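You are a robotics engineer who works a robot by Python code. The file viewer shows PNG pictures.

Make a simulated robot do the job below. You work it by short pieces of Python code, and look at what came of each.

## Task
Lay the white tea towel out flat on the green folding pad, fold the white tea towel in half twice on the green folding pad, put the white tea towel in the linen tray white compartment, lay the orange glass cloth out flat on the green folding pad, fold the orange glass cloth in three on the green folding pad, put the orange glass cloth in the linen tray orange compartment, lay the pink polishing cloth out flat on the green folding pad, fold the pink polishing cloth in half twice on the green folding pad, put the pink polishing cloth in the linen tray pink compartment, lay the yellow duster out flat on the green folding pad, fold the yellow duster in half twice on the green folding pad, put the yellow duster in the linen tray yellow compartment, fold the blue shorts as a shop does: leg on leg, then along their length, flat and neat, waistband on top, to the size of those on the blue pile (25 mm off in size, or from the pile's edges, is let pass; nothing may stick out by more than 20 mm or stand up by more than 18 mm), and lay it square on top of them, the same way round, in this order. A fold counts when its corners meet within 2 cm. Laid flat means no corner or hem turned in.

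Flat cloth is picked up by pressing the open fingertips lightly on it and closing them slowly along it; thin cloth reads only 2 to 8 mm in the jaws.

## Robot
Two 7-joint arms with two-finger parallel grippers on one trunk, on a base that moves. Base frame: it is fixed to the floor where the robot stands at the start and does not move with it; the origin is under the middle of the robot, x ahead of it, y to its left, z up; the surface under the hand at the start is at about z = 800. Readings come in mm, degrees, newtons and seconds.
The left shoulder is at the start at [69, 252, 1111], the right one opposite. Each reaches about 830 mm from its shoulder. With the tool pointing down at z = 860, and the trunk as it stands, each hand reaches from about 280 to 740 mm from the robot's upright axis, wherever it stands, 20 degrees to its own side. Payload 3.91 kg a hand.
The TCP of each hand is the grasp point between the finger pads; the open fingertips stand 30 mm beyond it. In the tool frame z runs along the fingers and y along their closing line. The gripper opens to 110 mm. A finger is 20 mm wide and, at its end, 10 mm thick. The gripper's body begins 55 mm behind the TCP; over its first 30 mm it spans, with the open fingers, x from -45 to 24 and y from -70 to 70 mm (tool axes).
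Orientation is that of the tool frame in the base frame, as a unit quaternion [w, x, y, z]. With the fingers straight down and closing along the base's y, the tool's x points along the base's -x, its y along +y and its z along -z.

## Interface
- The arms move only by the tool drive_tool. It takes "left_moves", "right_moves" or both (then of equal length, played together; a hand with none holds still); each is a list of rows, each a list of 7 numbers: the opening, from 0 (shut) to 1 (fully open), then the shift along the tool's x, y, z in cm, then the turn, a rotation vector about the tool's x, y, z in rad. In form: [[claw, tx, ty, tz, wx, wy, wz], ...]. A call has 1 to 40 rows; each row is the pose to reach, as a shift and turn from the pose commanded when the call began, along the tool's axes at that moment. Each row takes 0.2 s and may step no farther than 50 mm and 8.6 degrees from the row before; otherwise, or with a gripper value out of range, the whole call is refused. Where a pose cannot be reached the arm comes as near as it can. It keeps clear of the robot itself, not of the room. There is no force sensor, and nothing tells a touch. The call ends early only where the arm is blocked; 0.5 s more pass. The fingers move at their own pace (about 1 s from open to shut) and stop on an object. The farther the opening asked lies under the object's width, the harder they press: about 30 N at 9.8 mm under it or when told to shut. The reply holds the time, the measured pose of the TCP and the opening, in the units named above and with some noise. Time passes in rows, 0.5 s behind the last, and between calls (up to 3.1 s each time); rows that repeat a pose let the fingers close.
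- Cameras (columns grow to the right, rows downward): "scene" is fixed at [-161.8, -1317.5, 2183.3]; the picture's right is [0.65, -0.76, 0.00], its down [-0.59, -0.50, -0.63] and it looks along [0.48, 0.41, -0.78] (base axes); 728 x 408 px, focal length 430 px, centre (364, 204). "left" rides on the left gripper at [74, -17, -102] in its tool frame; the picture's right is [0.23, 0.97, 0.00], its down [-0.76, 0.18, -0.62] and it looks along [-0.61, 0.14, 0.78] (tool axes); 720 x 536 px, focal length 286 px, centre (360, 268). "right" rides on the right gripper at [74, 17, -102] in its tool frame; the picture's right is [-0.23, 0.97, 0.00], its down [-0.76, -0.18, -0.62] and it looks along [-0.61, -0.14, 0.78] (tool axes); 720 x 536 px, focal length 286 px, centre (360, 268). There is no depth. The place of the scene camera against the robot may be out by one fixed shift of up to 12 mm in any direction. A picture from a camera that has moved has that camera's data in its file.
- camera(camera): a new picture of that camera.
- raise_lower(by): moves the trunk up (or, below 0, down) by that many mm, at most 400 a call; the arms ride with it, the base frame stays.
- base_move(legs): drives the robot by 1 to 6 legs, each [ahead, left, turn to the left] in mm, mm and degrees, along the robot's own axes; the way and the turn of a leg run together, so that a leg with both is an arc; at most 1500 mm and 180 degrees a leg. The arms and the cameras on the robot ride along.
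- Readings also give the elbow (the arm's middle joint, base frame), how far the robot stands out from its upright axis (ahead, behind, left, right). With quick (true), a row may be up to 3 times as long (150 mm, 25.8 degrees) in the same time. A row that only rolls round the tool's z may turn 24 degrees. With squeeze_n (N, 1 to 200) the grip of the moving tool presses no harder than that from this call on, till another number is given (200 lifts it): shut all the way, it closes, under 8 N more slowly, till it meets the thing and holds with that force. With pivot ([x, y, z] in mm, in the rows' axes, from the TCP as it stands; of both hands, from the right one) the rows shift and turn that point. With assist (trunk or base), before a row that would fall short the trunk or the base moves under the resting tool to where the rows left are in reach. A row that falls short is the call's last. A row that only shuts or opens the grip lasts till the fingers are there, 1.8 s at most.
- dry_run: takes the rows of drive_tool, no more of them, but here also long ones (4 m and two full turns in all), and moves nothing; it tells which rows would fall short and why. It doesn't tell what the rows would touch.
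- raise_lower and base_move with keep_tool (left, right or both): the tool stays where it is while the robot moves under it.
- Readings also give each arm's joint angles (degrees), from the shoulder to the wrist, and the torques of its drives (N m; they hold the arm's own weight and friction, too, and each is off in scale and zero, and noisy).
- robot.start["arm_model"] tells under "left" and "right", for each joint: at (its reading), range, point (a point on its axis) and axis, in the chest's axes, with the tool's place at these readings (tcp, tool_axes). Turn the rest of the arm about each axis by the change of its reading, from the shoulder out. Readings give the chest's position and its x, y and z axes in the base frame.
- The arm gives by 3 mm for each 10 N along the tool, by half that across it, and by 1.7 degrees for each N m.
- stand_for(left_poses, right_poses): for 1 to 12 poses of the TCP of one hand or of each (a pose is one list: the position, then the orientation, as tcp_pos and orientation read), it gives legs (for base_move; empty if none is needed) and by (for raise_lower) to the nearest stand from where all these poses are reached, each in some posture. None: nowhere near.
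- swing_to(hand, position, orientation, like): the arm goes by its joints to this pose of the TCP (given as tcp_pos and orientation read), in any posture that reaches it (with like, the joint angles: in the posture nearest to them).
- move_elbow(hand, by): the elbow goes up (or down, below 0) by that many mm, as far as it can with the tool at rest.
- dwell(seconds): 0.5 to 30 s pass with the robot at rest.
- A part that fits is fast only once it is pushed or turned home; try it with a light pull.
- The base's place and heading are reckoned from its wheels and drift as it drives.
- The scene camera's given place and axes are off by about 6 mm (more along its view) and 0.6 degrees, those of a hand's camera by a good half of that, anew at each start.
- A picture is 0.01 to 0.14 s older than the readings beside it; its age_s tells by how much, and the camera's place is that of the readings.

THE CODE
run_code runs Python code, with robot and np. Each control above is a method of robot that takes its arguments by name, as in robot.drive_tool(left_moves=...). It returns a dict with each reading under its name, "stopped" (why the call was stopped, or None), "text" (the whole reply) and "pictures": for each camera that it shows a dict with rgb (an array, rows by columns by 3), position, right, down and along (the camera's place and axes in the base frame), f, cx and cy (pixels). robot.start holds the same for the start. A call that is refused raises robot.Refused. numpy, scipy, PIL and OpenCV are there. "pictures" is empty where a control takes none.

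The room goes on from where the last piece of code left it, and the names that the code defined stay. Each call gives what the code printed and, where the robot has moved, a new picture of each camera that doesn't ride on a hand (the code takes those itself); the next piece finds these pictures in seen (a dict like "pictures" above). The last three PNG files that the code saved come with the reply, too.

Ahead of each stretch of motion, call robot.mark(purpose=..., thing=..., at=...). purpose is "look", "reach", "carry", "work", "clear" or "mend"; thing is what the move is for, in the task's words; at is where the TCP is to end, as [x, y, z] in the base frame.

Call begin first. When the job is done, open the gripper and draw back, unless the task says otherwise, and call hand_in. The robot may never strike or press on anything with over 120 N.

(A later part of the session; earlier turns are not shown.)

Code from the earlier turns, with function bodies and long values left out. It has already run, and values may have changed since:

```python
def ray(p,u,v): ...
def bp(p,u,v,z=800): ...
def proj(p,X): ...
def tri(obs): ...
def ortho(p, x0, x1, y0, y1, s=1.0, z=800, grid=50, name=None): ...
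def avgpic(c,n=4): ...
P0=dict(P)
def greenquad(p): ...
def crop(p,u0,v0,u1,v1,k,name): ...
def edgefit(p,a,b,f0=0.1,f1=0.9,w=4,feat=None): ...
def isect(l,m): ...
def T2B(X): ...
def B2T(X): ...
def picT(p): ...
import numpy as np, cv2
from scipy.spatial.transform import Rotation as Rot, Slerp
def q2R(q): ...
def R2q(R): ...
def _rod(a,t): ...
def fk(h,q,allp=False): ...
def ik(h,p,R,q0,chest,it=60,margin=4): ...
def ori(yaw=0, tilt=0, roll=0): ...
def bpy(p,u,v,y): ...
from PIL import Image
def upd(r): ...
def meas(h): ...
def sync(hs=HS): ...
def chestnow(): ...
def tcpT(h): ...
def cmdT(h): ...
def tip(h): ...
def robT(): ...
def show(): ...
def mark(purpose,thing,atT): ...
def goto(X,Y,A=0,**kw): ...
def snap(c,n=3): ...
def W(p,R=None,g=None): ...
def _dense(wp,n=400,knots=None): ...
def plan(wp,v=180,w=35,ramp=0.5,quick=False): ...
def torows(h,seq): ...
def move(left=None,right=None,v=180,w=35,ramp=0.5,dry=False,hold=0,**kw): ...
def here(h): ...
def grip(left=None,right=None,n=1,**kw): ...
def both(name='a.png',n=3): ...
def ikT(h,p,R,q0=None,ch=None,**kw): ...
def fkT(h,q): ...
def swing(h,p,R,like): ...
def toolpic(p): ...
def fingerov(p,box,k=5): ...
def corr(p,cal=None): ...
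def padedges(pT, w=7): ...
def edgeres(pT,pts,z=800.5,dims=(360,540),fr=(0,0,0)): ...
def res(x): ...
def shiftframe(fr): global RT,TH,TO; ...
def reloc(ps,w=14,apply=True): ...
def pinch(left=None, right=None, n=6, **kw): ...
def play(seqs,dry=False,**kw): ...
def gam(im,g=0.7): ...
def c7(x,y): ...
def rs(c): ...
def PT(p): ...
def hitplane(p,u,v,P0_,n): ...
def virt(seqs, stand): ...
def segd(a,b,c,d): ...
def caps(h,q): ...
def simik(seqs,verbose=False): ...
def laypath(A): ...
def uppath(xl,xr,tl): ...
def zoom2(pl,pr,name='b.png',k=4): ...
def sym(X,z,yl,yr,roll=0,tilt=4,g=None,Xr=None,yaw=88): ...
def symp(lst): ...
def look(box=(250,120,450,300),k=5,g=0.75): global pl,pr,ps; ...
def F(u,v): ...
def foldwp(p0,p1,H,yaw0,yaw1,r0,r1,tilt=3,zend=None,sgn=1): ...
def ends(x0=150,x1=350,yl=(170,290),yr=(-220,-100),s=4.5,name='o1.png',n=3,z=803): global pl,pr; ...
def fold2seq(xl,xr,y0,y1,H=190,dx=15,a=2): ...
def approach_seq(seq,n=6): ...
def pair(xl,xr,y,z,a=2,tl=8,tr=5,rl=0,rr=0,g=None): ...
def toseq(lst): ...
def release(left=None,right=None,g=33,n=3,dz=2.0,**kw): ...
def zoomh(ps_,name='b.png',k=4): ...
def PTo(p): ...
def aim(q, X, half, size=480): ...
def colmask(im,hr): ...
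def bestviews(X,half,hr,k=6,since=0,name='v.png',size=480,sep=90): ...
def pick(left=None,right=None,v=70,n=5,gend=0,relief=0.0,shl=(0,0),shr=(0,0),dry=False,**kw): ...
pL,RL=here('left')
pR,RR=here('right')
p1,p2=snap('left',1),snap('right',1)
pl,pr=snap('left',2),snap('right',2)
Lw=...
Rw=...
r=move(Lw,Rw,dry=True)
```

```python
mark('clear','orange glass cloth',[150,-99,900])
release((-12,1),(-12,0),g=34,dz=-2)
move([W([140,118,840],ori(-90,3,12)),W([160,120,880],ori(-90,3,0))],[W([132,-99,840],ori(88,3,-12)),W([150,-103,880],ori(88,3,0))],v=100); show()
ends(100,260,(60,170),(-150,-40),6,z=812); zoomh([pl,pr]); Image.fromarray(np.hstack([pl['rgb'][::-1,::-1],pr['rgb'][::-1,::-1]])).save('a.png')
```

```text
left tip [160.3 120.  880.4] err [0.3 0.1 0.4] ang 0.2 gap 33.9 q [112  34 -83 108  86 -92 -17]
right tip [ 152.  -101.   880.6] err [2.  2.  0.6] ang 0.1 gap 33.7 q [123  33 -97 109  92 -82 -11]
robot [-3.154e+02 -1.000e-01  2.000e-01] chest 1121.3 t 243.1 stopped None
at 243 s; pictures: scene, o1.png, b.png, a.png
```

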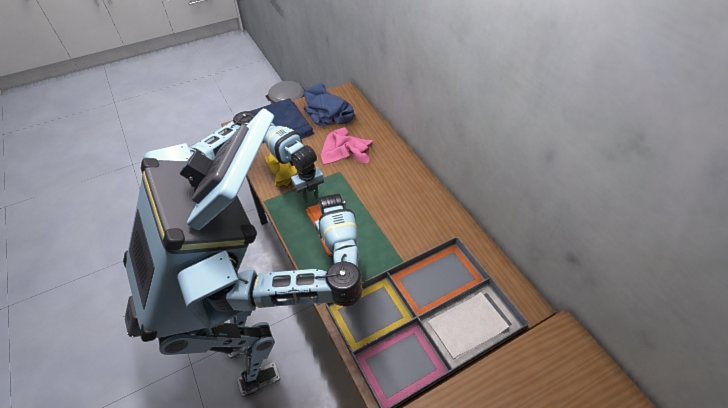

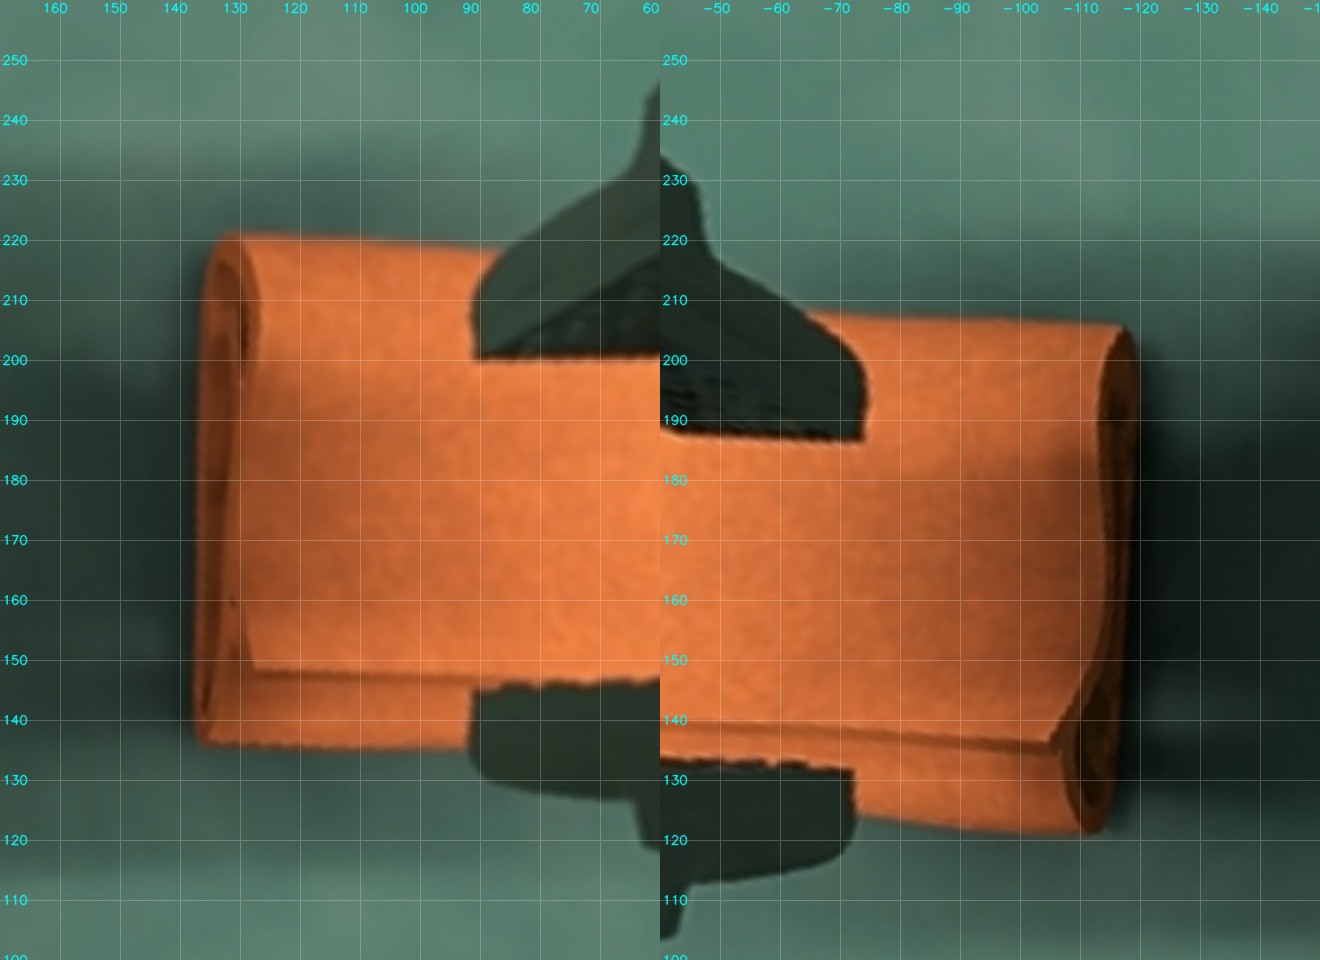

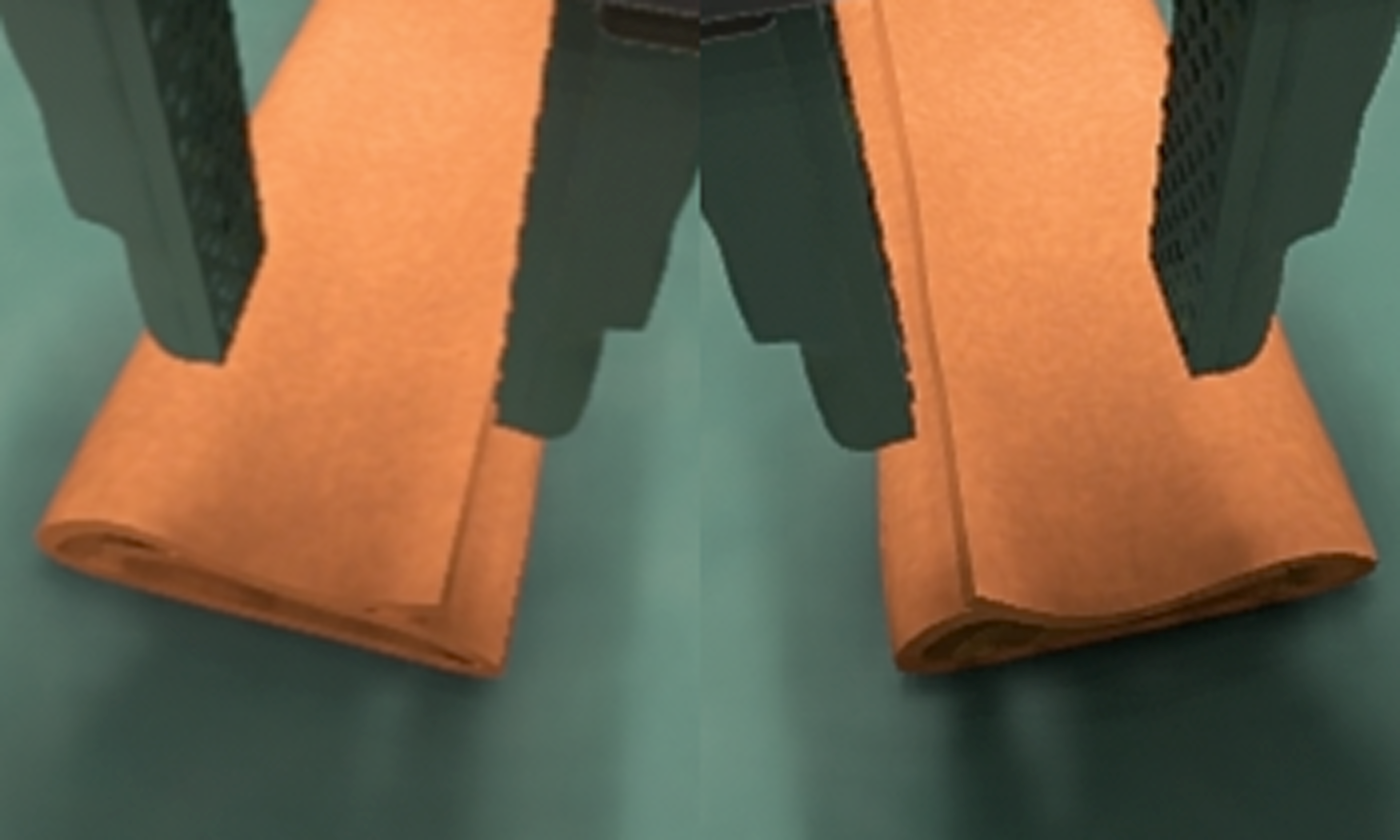

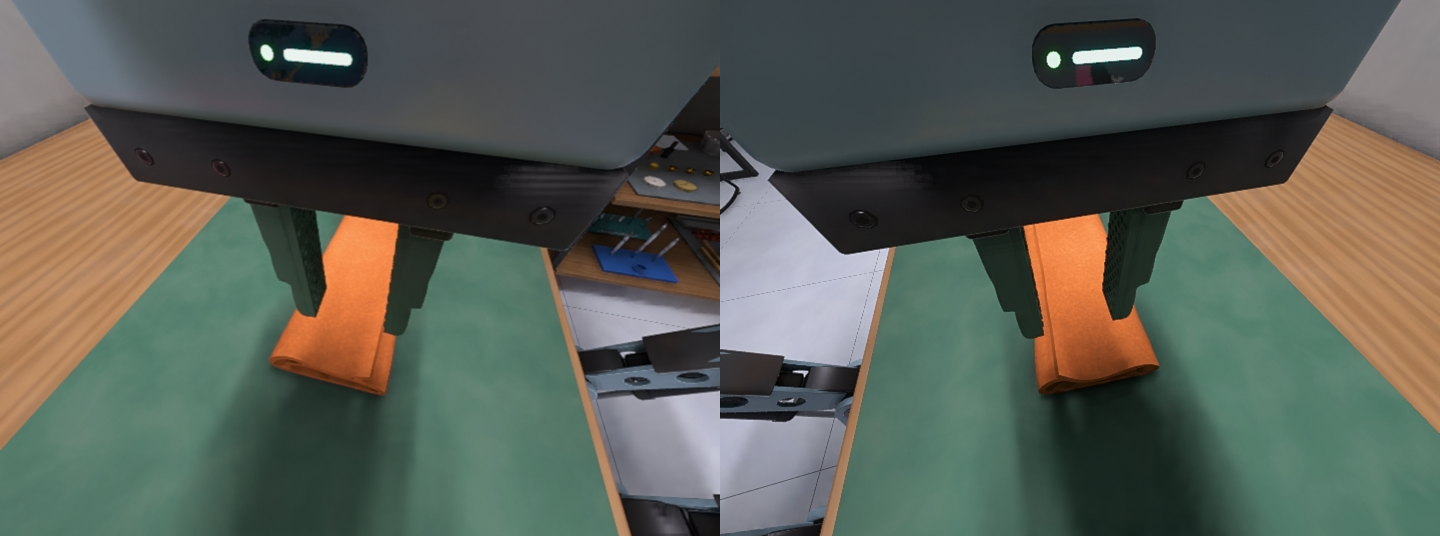

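```python
mark('work','orange glass cloth',[157,-102,838])
move(right=[W([160,-102,835],ori(88,1,0)),W([157,-102,807.5]),W([155,-102,807.3])],v=60,hold=1); show()
p1=snap('right',1)
move(right=[W([157,-104,860])],v=90)
pr=snap('right',3); zoomh([p1,pr]); ortho(PT(pr),100,240,-150,-40,6,z=812,grid=10,name='o1.png');
```

```text
left tip [160.8 119.9 879. ] err [ 0.7 -0.  -1. ] ang 0.3 gap 33.9 q [112  34 -83 108  86 -92 -17]
right tip [ 157.  -101.9  811.1] err [1.7 0.  3.8] ang 0.5 gap 33.7 q [ 116   30 -101  106   84  -78  -11]
robot [-3.154e+02 -1.000e-01  2.000e-01] chest 1121.4 t 245.2 stopped None
at 247 s; pictures: scene, b.png, o1.png
```

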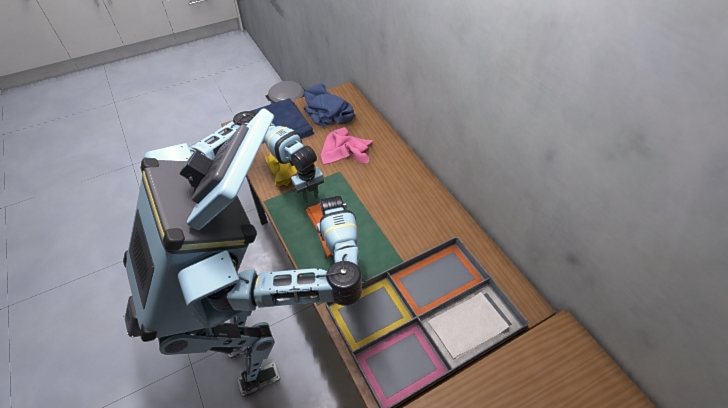

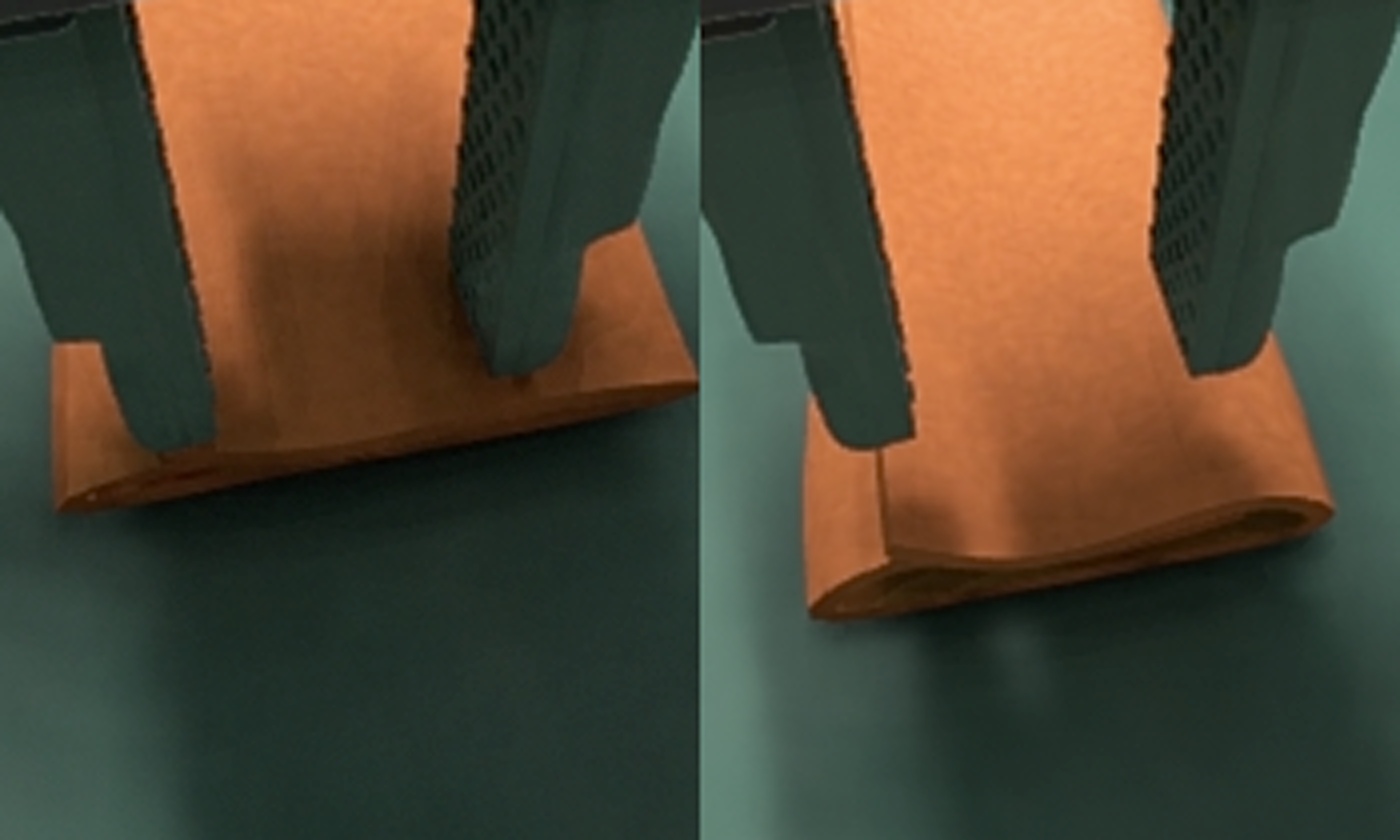

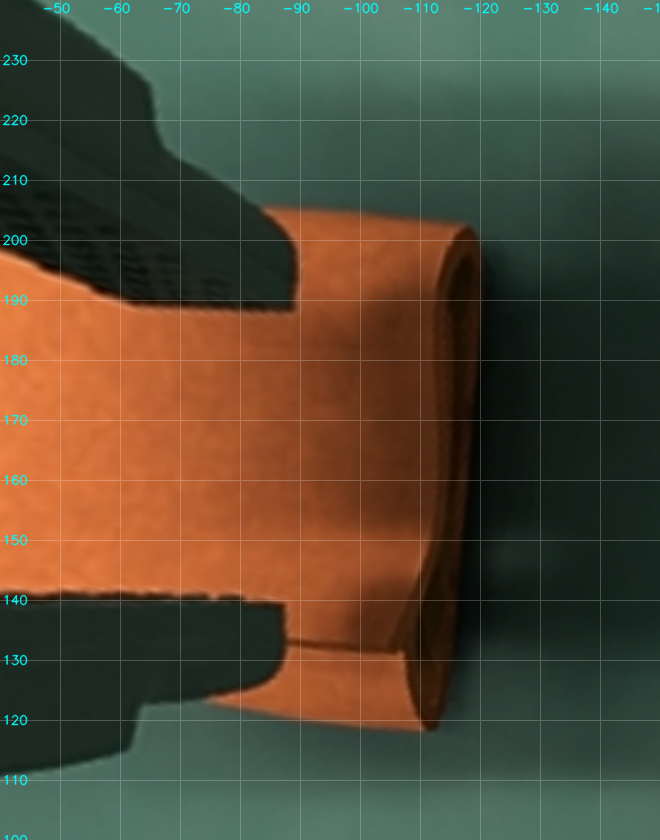

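```python
def pick2(wp,v=110,w=40,n=6,sh={},Rend={},relief=0.0,dry=False,**kw):
    s=plan(wp,v,w,0.5)
    for h in s:
        p,R,g=s[h][-1]; d=np.array([*sh.get(h,(0,0)),relief]); sl=Slerp([0,1],Rot.from_matrix(np.array([R,Rend.get(h,R)])))
        s[h]+=[(p,R,g)]+[(p+d*(i+1)/n,sl((i+1)/n).as_matrix(),g*(1-(i+1)/n)) for i in range(n)]
    return play(s,dry,**kw)
mark('reach','orange glass cloth',[164,-100,836])
Lw=[W([175,130,865],ori(-150,0,5),40),W([180,124,832],ori(-184,0,9),40),W([180,124,804])]
Rw=[W([162,-112,860],ori(30,0,5),40),W([164,-107,832],ori(-4,0,9),40),W([164,-107,804])]
kw=dict(sh={'left':(-1,-14),'right':(1,14)},Rend={'left':ori(-184,0,13),'right':ori(-4,0,13)},relief=2)
r=pick2({'left':Lw,'right':Rw},dry=True,**kw); print(simik(plan({'left':Lw,'right':Rw})))
if 'every row' in r['text']:
    pick2({'left':Lw,'right':Rw},**kw); show()
    p1,p2=snap('left',1),snap('right',1); zoomh([p1,p2],'a.png')
    mark('carry','orange glass cloth',[165,-98,870])
    move([W([179,110,840],ori(-184,0,15))],[W([165,-93,840],ori(-4,0,15))],v=70); show()
    pl,pr=snap('left',2),snap('right',2); zoomh([pl,pr],'b.png'); Image.fromarray(np.hstack([pl['rgb'][::-1,::-1],pr['rgb'][::-1,::-1]])).save('c.png')
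```

```text
DRY 23 every row is in reach
(np.float64(0.2846240505641331), np.float64(94.4679270210672))
left tip [182.1 111.7 810.3] err [2.9 1.7 4.3] ang 0.5 gap 7.2 q [ 104   36  -86  101   84  -76 -120]
right tip [166.  -92.7 810.2] err [1.  0.3 4.2] ang 0.1 gap 8.2 q [113  36 -98 106  85 -68  75]
robot [-3.154e+02  0.000e+00  2.000e-01] chest 1125.1 t 251.6 stopped None
left tip [179.9 108.4 839.1] err [ 1.  -1.7 -0.9] ang 0.3 gap 4.6 q [ 106   37  -84  103   87  -78 -120]
right tip [164.6 -92.2 840.6] err [-0.3  0.8  0.6] ang 0.3 gap 4.5 q [114  38 -96 108  88 -69  74]
robot [-3.154e+02 -1.000e-01  2.000e-01] chest 1122.9 t 253.1 stopped None
at 253 s; pictures: scene, a.png, b.png, c.png
```

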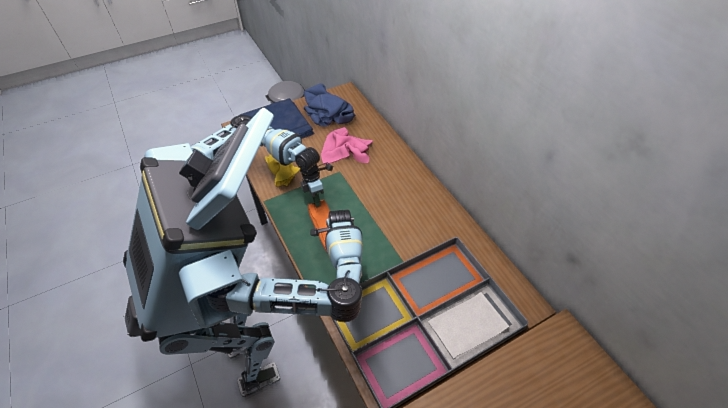

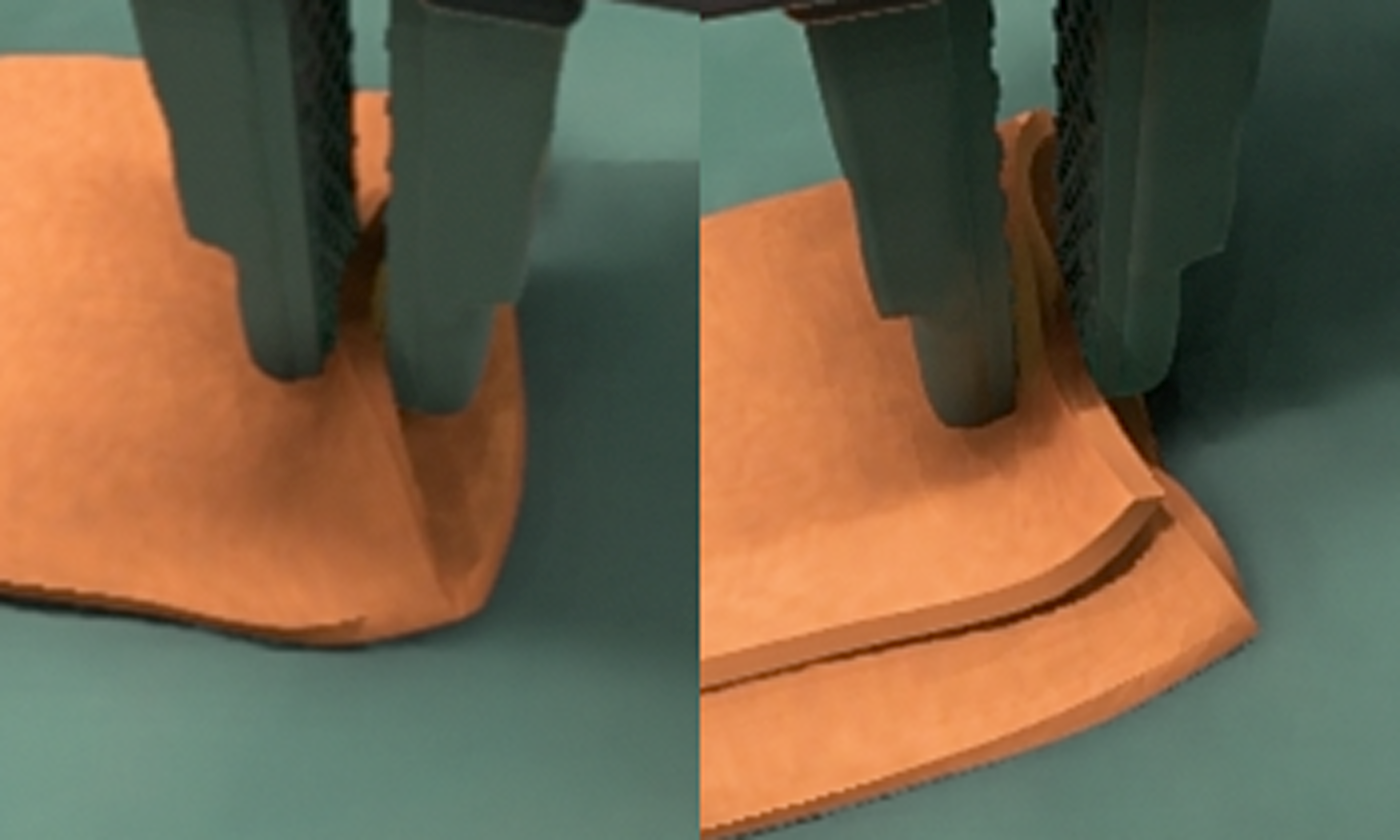

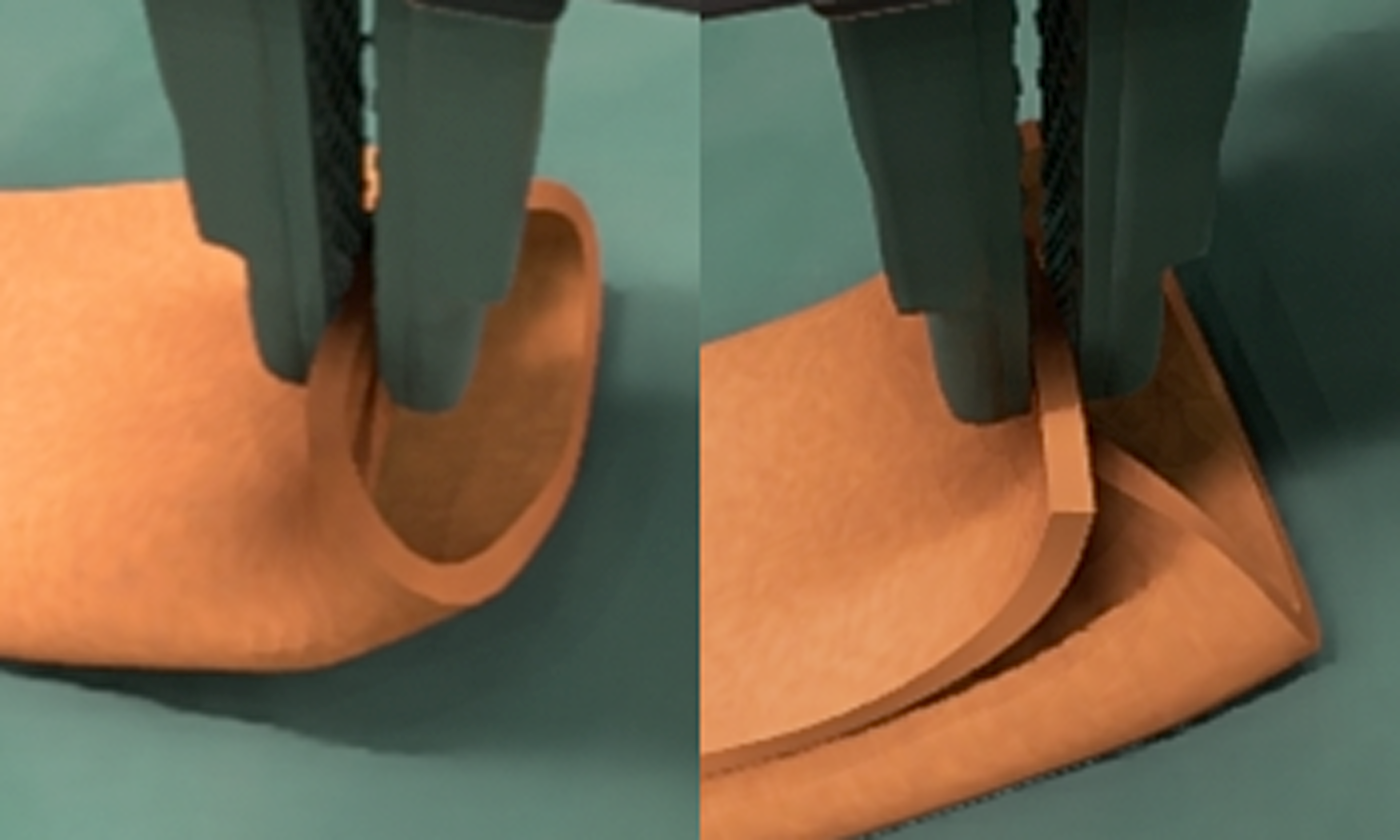

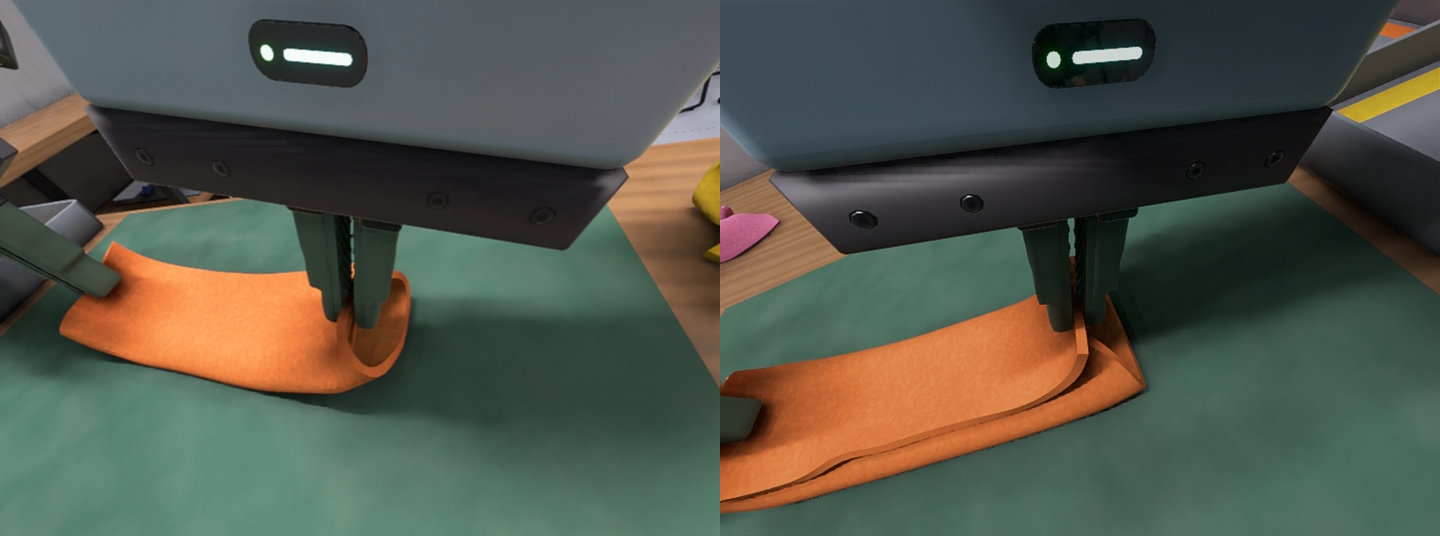

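```python
def duo(c,ang,z,d=207,rl=12,rr=12,g=None):
    # ang: heading of the line from left hand to right hand
    e=np.array([np.cos(np.radians(ang)),np.sin(np.radians(ang)),0]); c=np.array([c[0],c[1],z],float)
    return W(c-e*d/2,ori(ang-90,0,rl),g),W(c+e*d/2,ori(ang+90,0,rr),g)
Lw,Rw=symp([duo((178,0),-88,890),duo((195,-35),-60,925),duo((215,-65),-30,930,rr=2),duo((240,-85),0,930,rl=10,rr=-8)])
r=move(Lw,Rw,dry=True); print(simik(plan({'left':Lw,'right':Rw})))
if 'every row' in r['text']:
    mark('carry','orange glass cloth',[530,-388,960])
    move(Lw,Rw,v=170,w=40); x,y,_=robT(); goto(x+188,y-298,0); show()
    pl,pr=both(n=3); reloc([pl,pr],w=12)
    Image.fromarray(np.hstack([ortho(PT(pl),240,620,-510,-250,2.5,z=803,grid=20),ortho(PT(pr),240,620,-510,-250,2.5,z=803,grid=20)])).save('o1.png'); show()
```

```text
DRY 18 every row is in reach
(np.float64(0.2519680966239842), np.float64(42.891722381925916))
left tip [ 329.3 -396.3  931.1] err [0. 0. 0.] ang 0.0 gap 4.5 q [120   0 -85  93  81 -95   2]
right tip [ 534.8 -394.1  930.6] err [0. 0. 0.] ang 0.0 gap 4.5 q [124  13 -93  61  89 -85 -41]
robot [-119.1 -307.1    0. ] chest 1122.9 t 259.9 stopped None
reloc [0. 0. 0.] [[0, 0, 0, 0], [0, 0, 0, 0]] res 0.00
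left tip [ 329.3 -396.3  931.1] err [0. 0. 0.] ang 0.0 gap 4.5 q [120   0 -85  93  81 -95   2]
right tip [ 534.8 -394.1  930.6] err [0. 0. 0.] ang 0.0 gap 4.5 q [124  13 -93  61  89 -85 -41]
robot [-119.1 -307.1    0. ] chest 1122.9 t 259.9 stopped None
at 260 s; pictures: scene, a.png, o1.png
```

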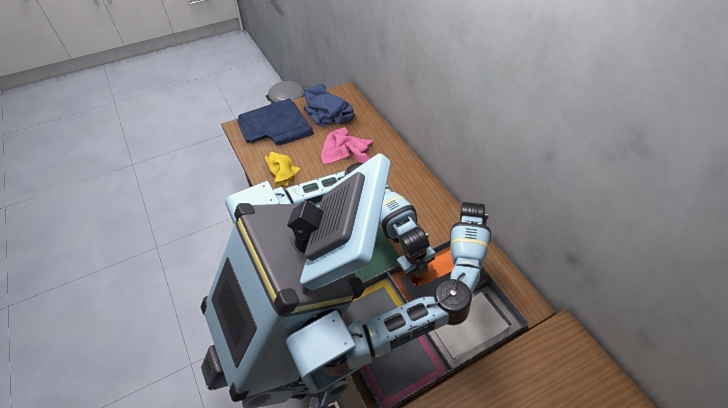

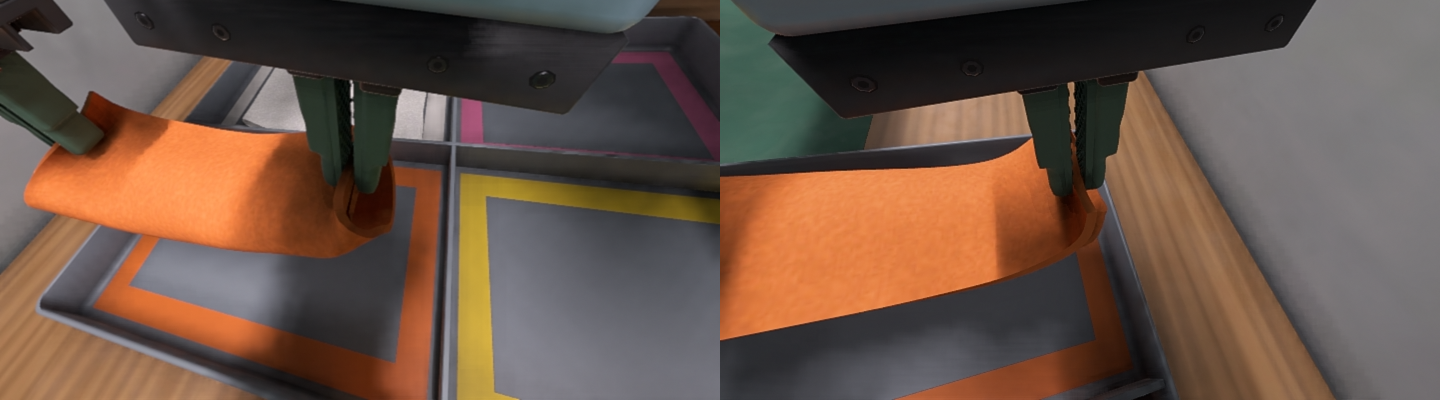

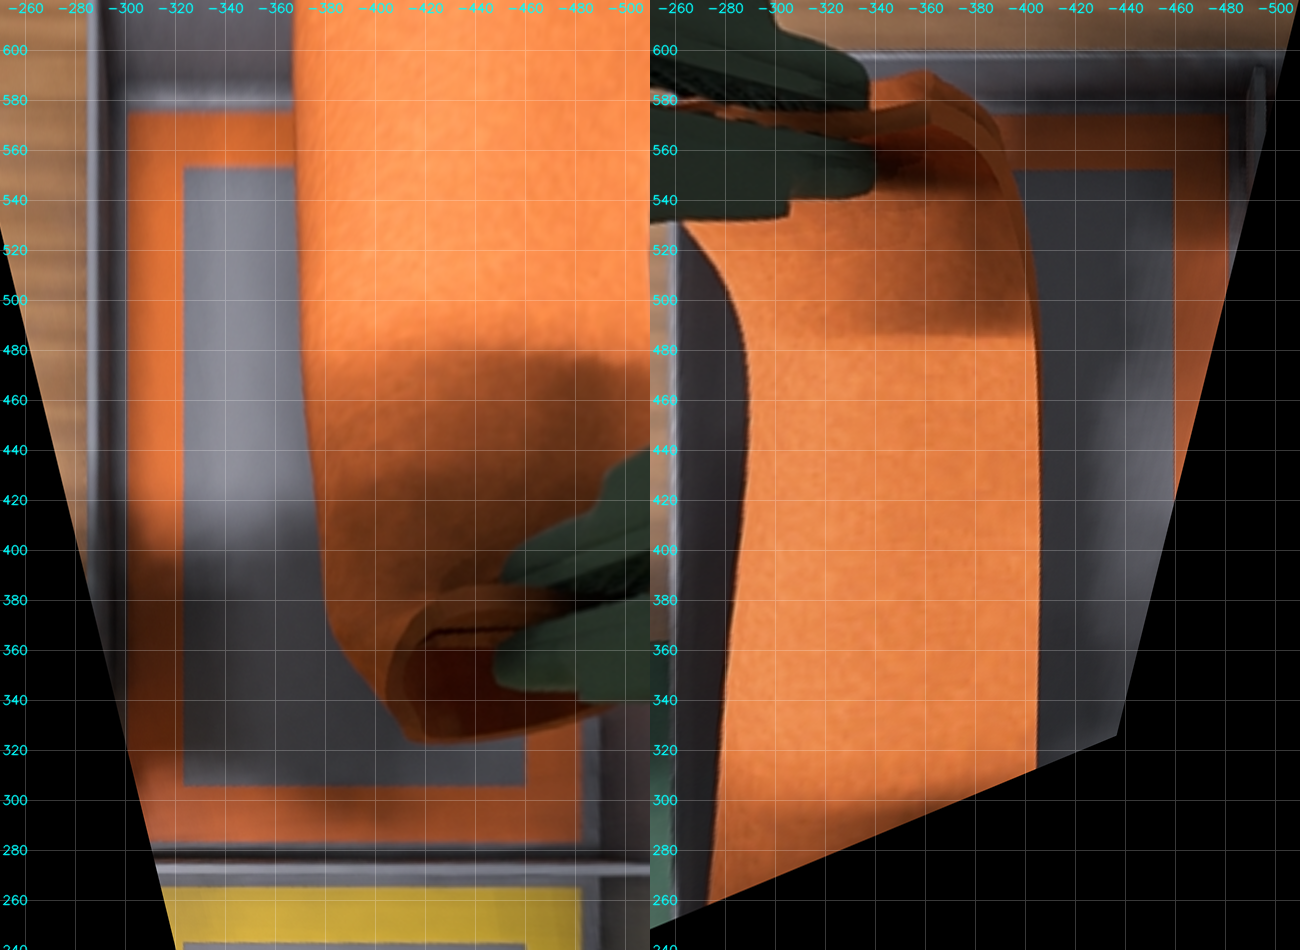

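```python
mark('carry','orange glass cloth',[532,-392,852])
Lw,Rw=symp([duo((430,-392),0,821,d=206,rl=8,rr=-4)])
r=move(Lw,Rw,dry=True)
move(Lw,Rw,v=100); show()
mark('clear','orange glass cloth',[520,-392,930])
release((-5,0),(5,0),g=32,dz=2)
move([W([321,-392,860]),W([315,-360,930],ori(-80,0,8),50)],[W([537,-392,860]),W([510,-400,930],ori(85,0,-8),50)],v=130); show()
pl,pr=both(n=3)
Image.fromarray(np.hstack([ortho(PT(pl),280,580,-470,-310,3.4,z=814,grid=10),ortho(PT(pr),280,580,-470,-310,3.4,z=814,grid=10)])).save('o1.png')
```

```text
DRY 6 every row is in reach
left tip [ 327.  -391.2  821.9] err [-0.2  0.9  0.9] ang 0.5 gap 4.5 q [110   0 -93  91  73 -87   1]
right tip [ 534.1 -391.9  823.3] err [ 0.9 -0.1  2.3] ang 0.6 gap 4.5 q [114   9 -95  53  87 -79 -46]
robot [-119.  -307.4    0. ] chest 1123.5 t 262.1 stopped None
left tip [ 315.7 -358.3  927.3] err [ 0.7  1.7 -2.7] ang 0.0 gap 50.4 q [118   5 -84  99  82 -98  13]
right tip [ 510.7 -402.   930. ] err [ 0.8 -2.  -0. ] ang 0.3 gap 49.2 q [124  17 -93  70  89 -86 -32]
robot [-119.  -307.4    0. ] chest 1123.9 t 265.1 stopped None
at 265 s; pictures: scene, a.png, o1.png
```

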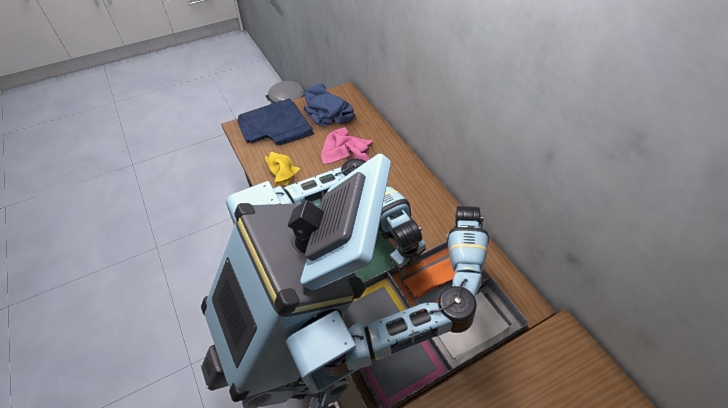

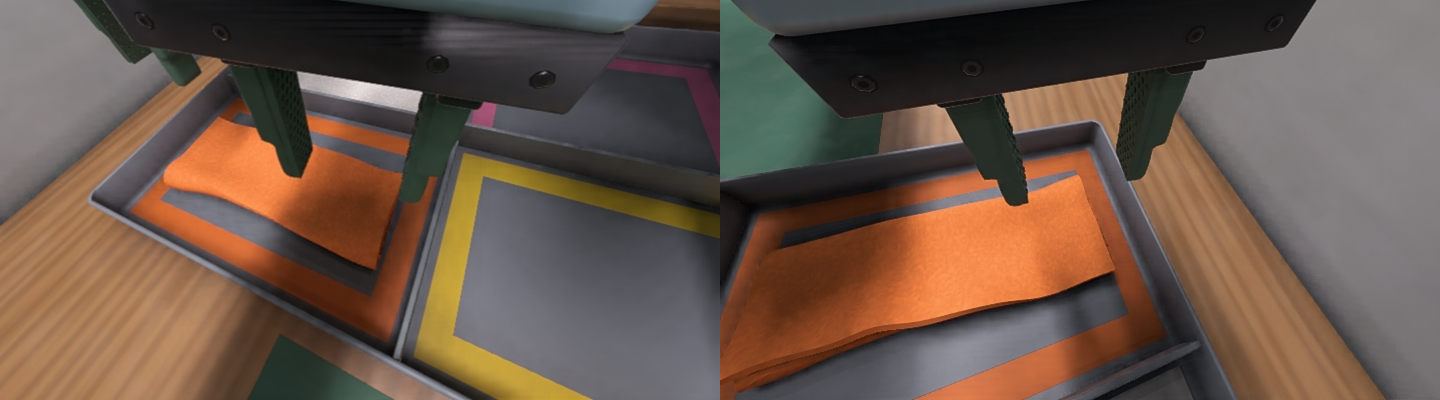

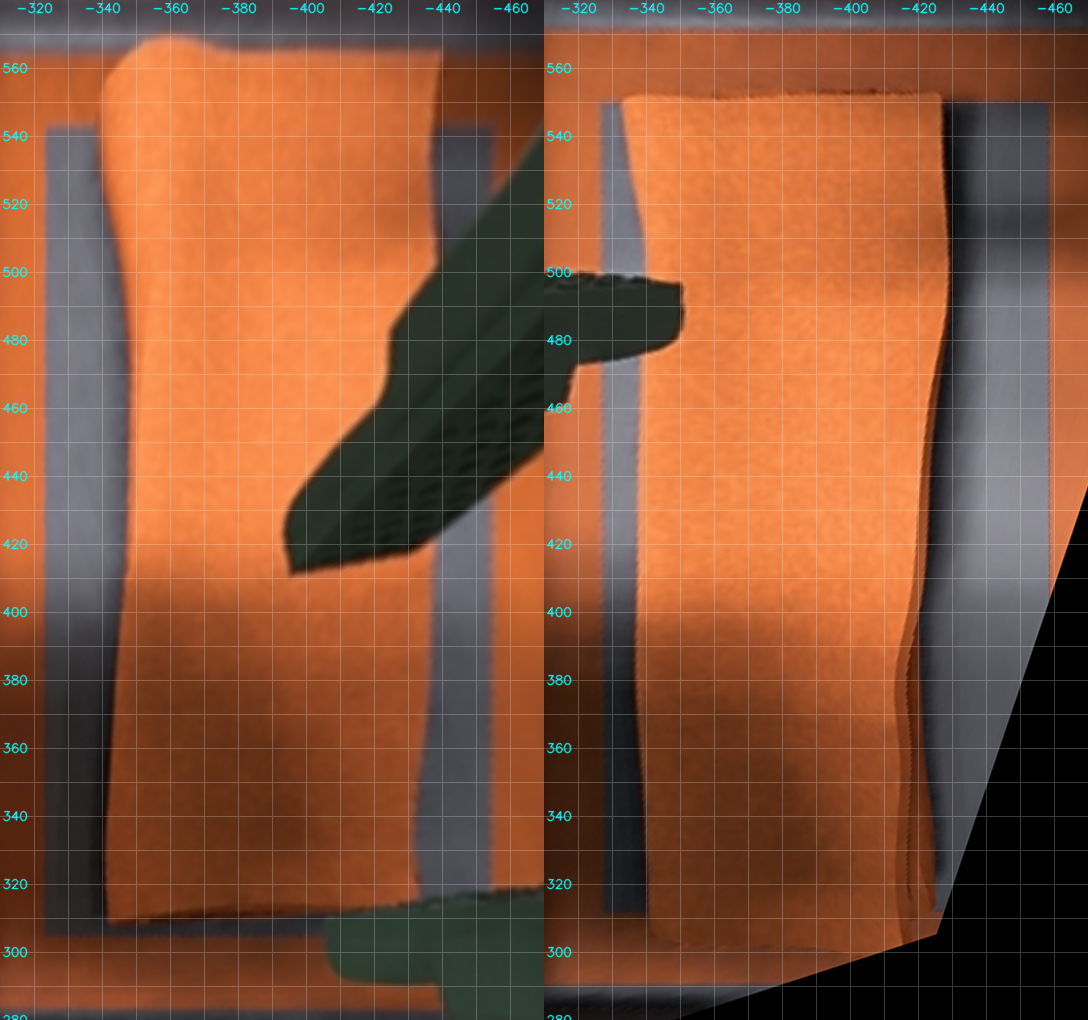

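```python
V=bestviews([460,385,812],170,(155,175,70,90),sep=110)
ortho(PT(P0['scene']),280,630,200,560,2.6,z=810,grid=20,name='o1.png');
```

```text
at 265 s; pictures: v.png, o1.png
```

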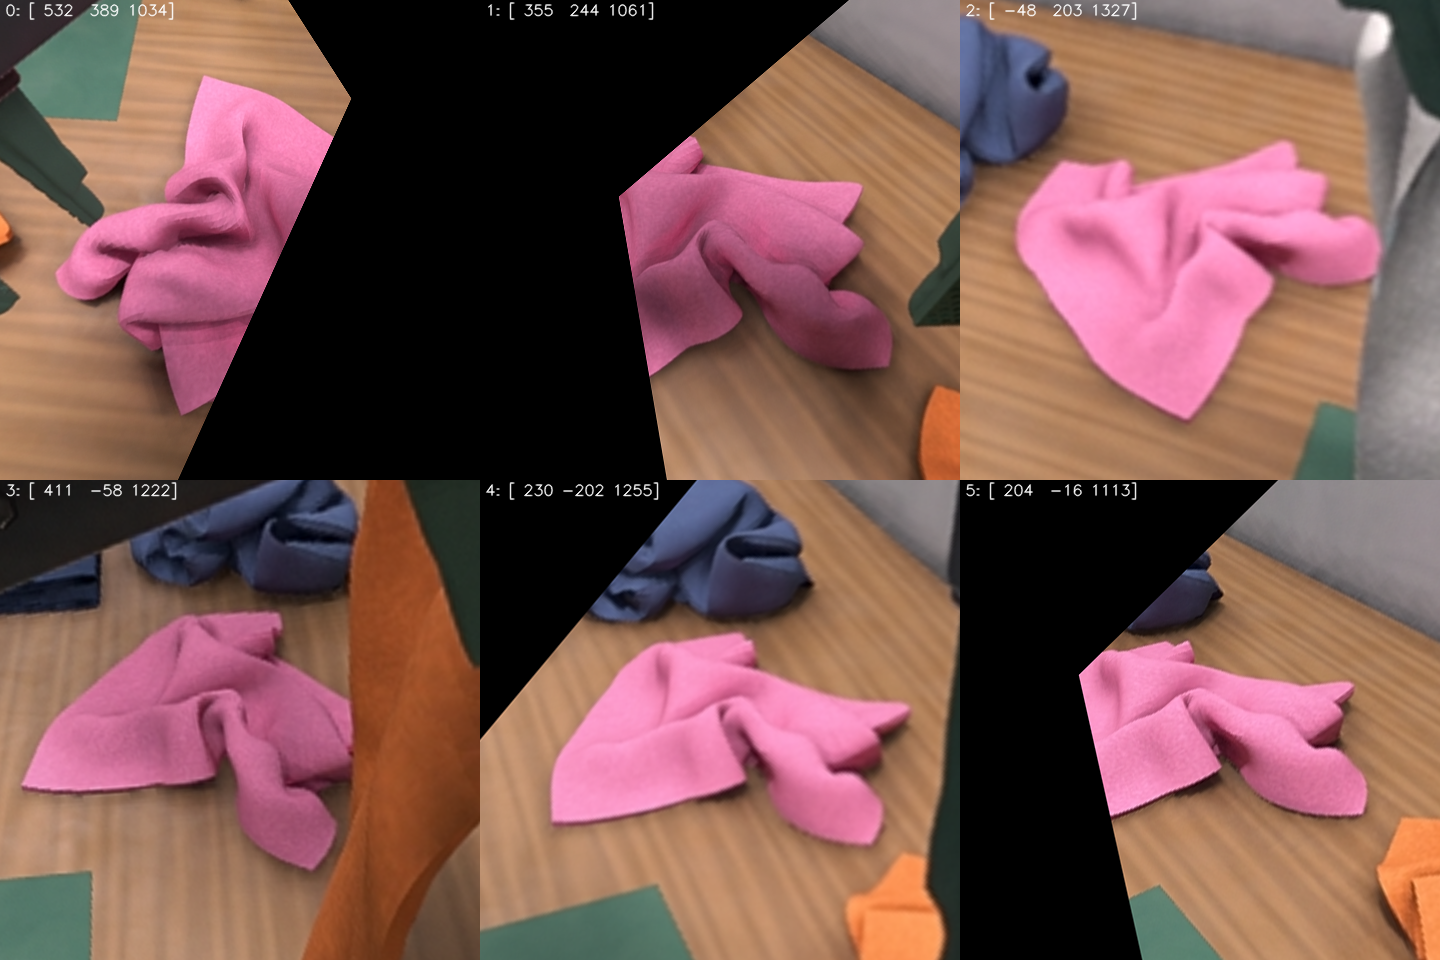

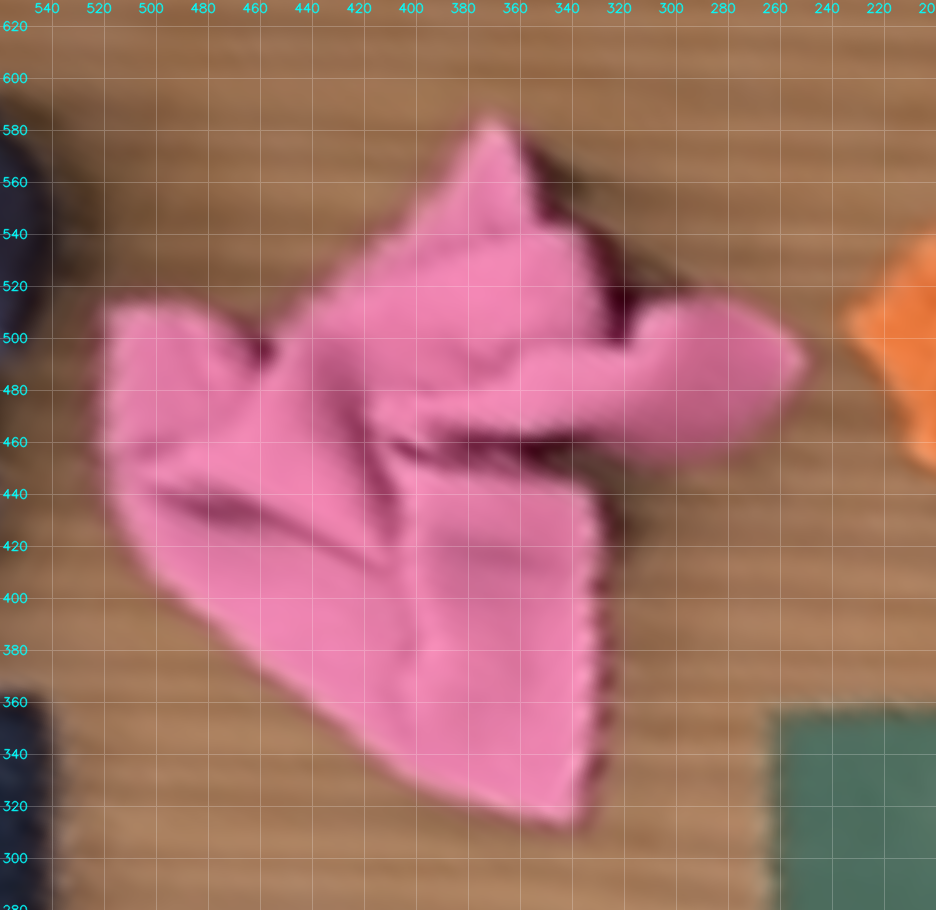

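```python
mark('reach','pink polishing cloth',[487,260,895])
goto(-145,300,0)
p0=snap('left',3); p0r=snap('right',3); reloc([p0,p0r],w=16)
Lw=[W([325,343,865],ori(0,3,3),34)]
Rw=[W([487,262,865],ori(133,3,-3),34)]
r=move(Lw,Rw,dry=True); print(simik(plan({'left':Lw,'right':Rw})))
move(Lw,Rw,v=200,w=45); show()
pl,pr=both(n=3); zoomh([pl,pr])
Image.fromarray(np.hstack([ortho(PT(pl),280,420,290,430,5,z=804,grid=10),ortho(PT(pr),420,560,220,360,5,z=806,grid=10)])).save('o1.png')
```

```text
reloc [-0.87  4.27 -0.22] [[23, 11, 0, 10], [9, 5, 0, 0]] res 0.45
DRY 14 every row is in reach
(np.float64(0.22377585498526523), np.float64(37.26118320543614))
left tip [324.3 341.6 865.4] err [-0.7 -1.6  0.4] ang 0.3 gap 34.5 q [108  16 -83  99  77 -98  82]
right tip [487.4 261.5 864.9] err [ 0.4 -0.5 -0.1] ang 0.1 gap 34.5 q [116   9 -91  55  92 -84 -87]
robot [-150.1  317.7    0. ] chest 1124.6 t 273.8 stopped None
at 274 s; pictures: scene, a.png, b.png, o1.png
```

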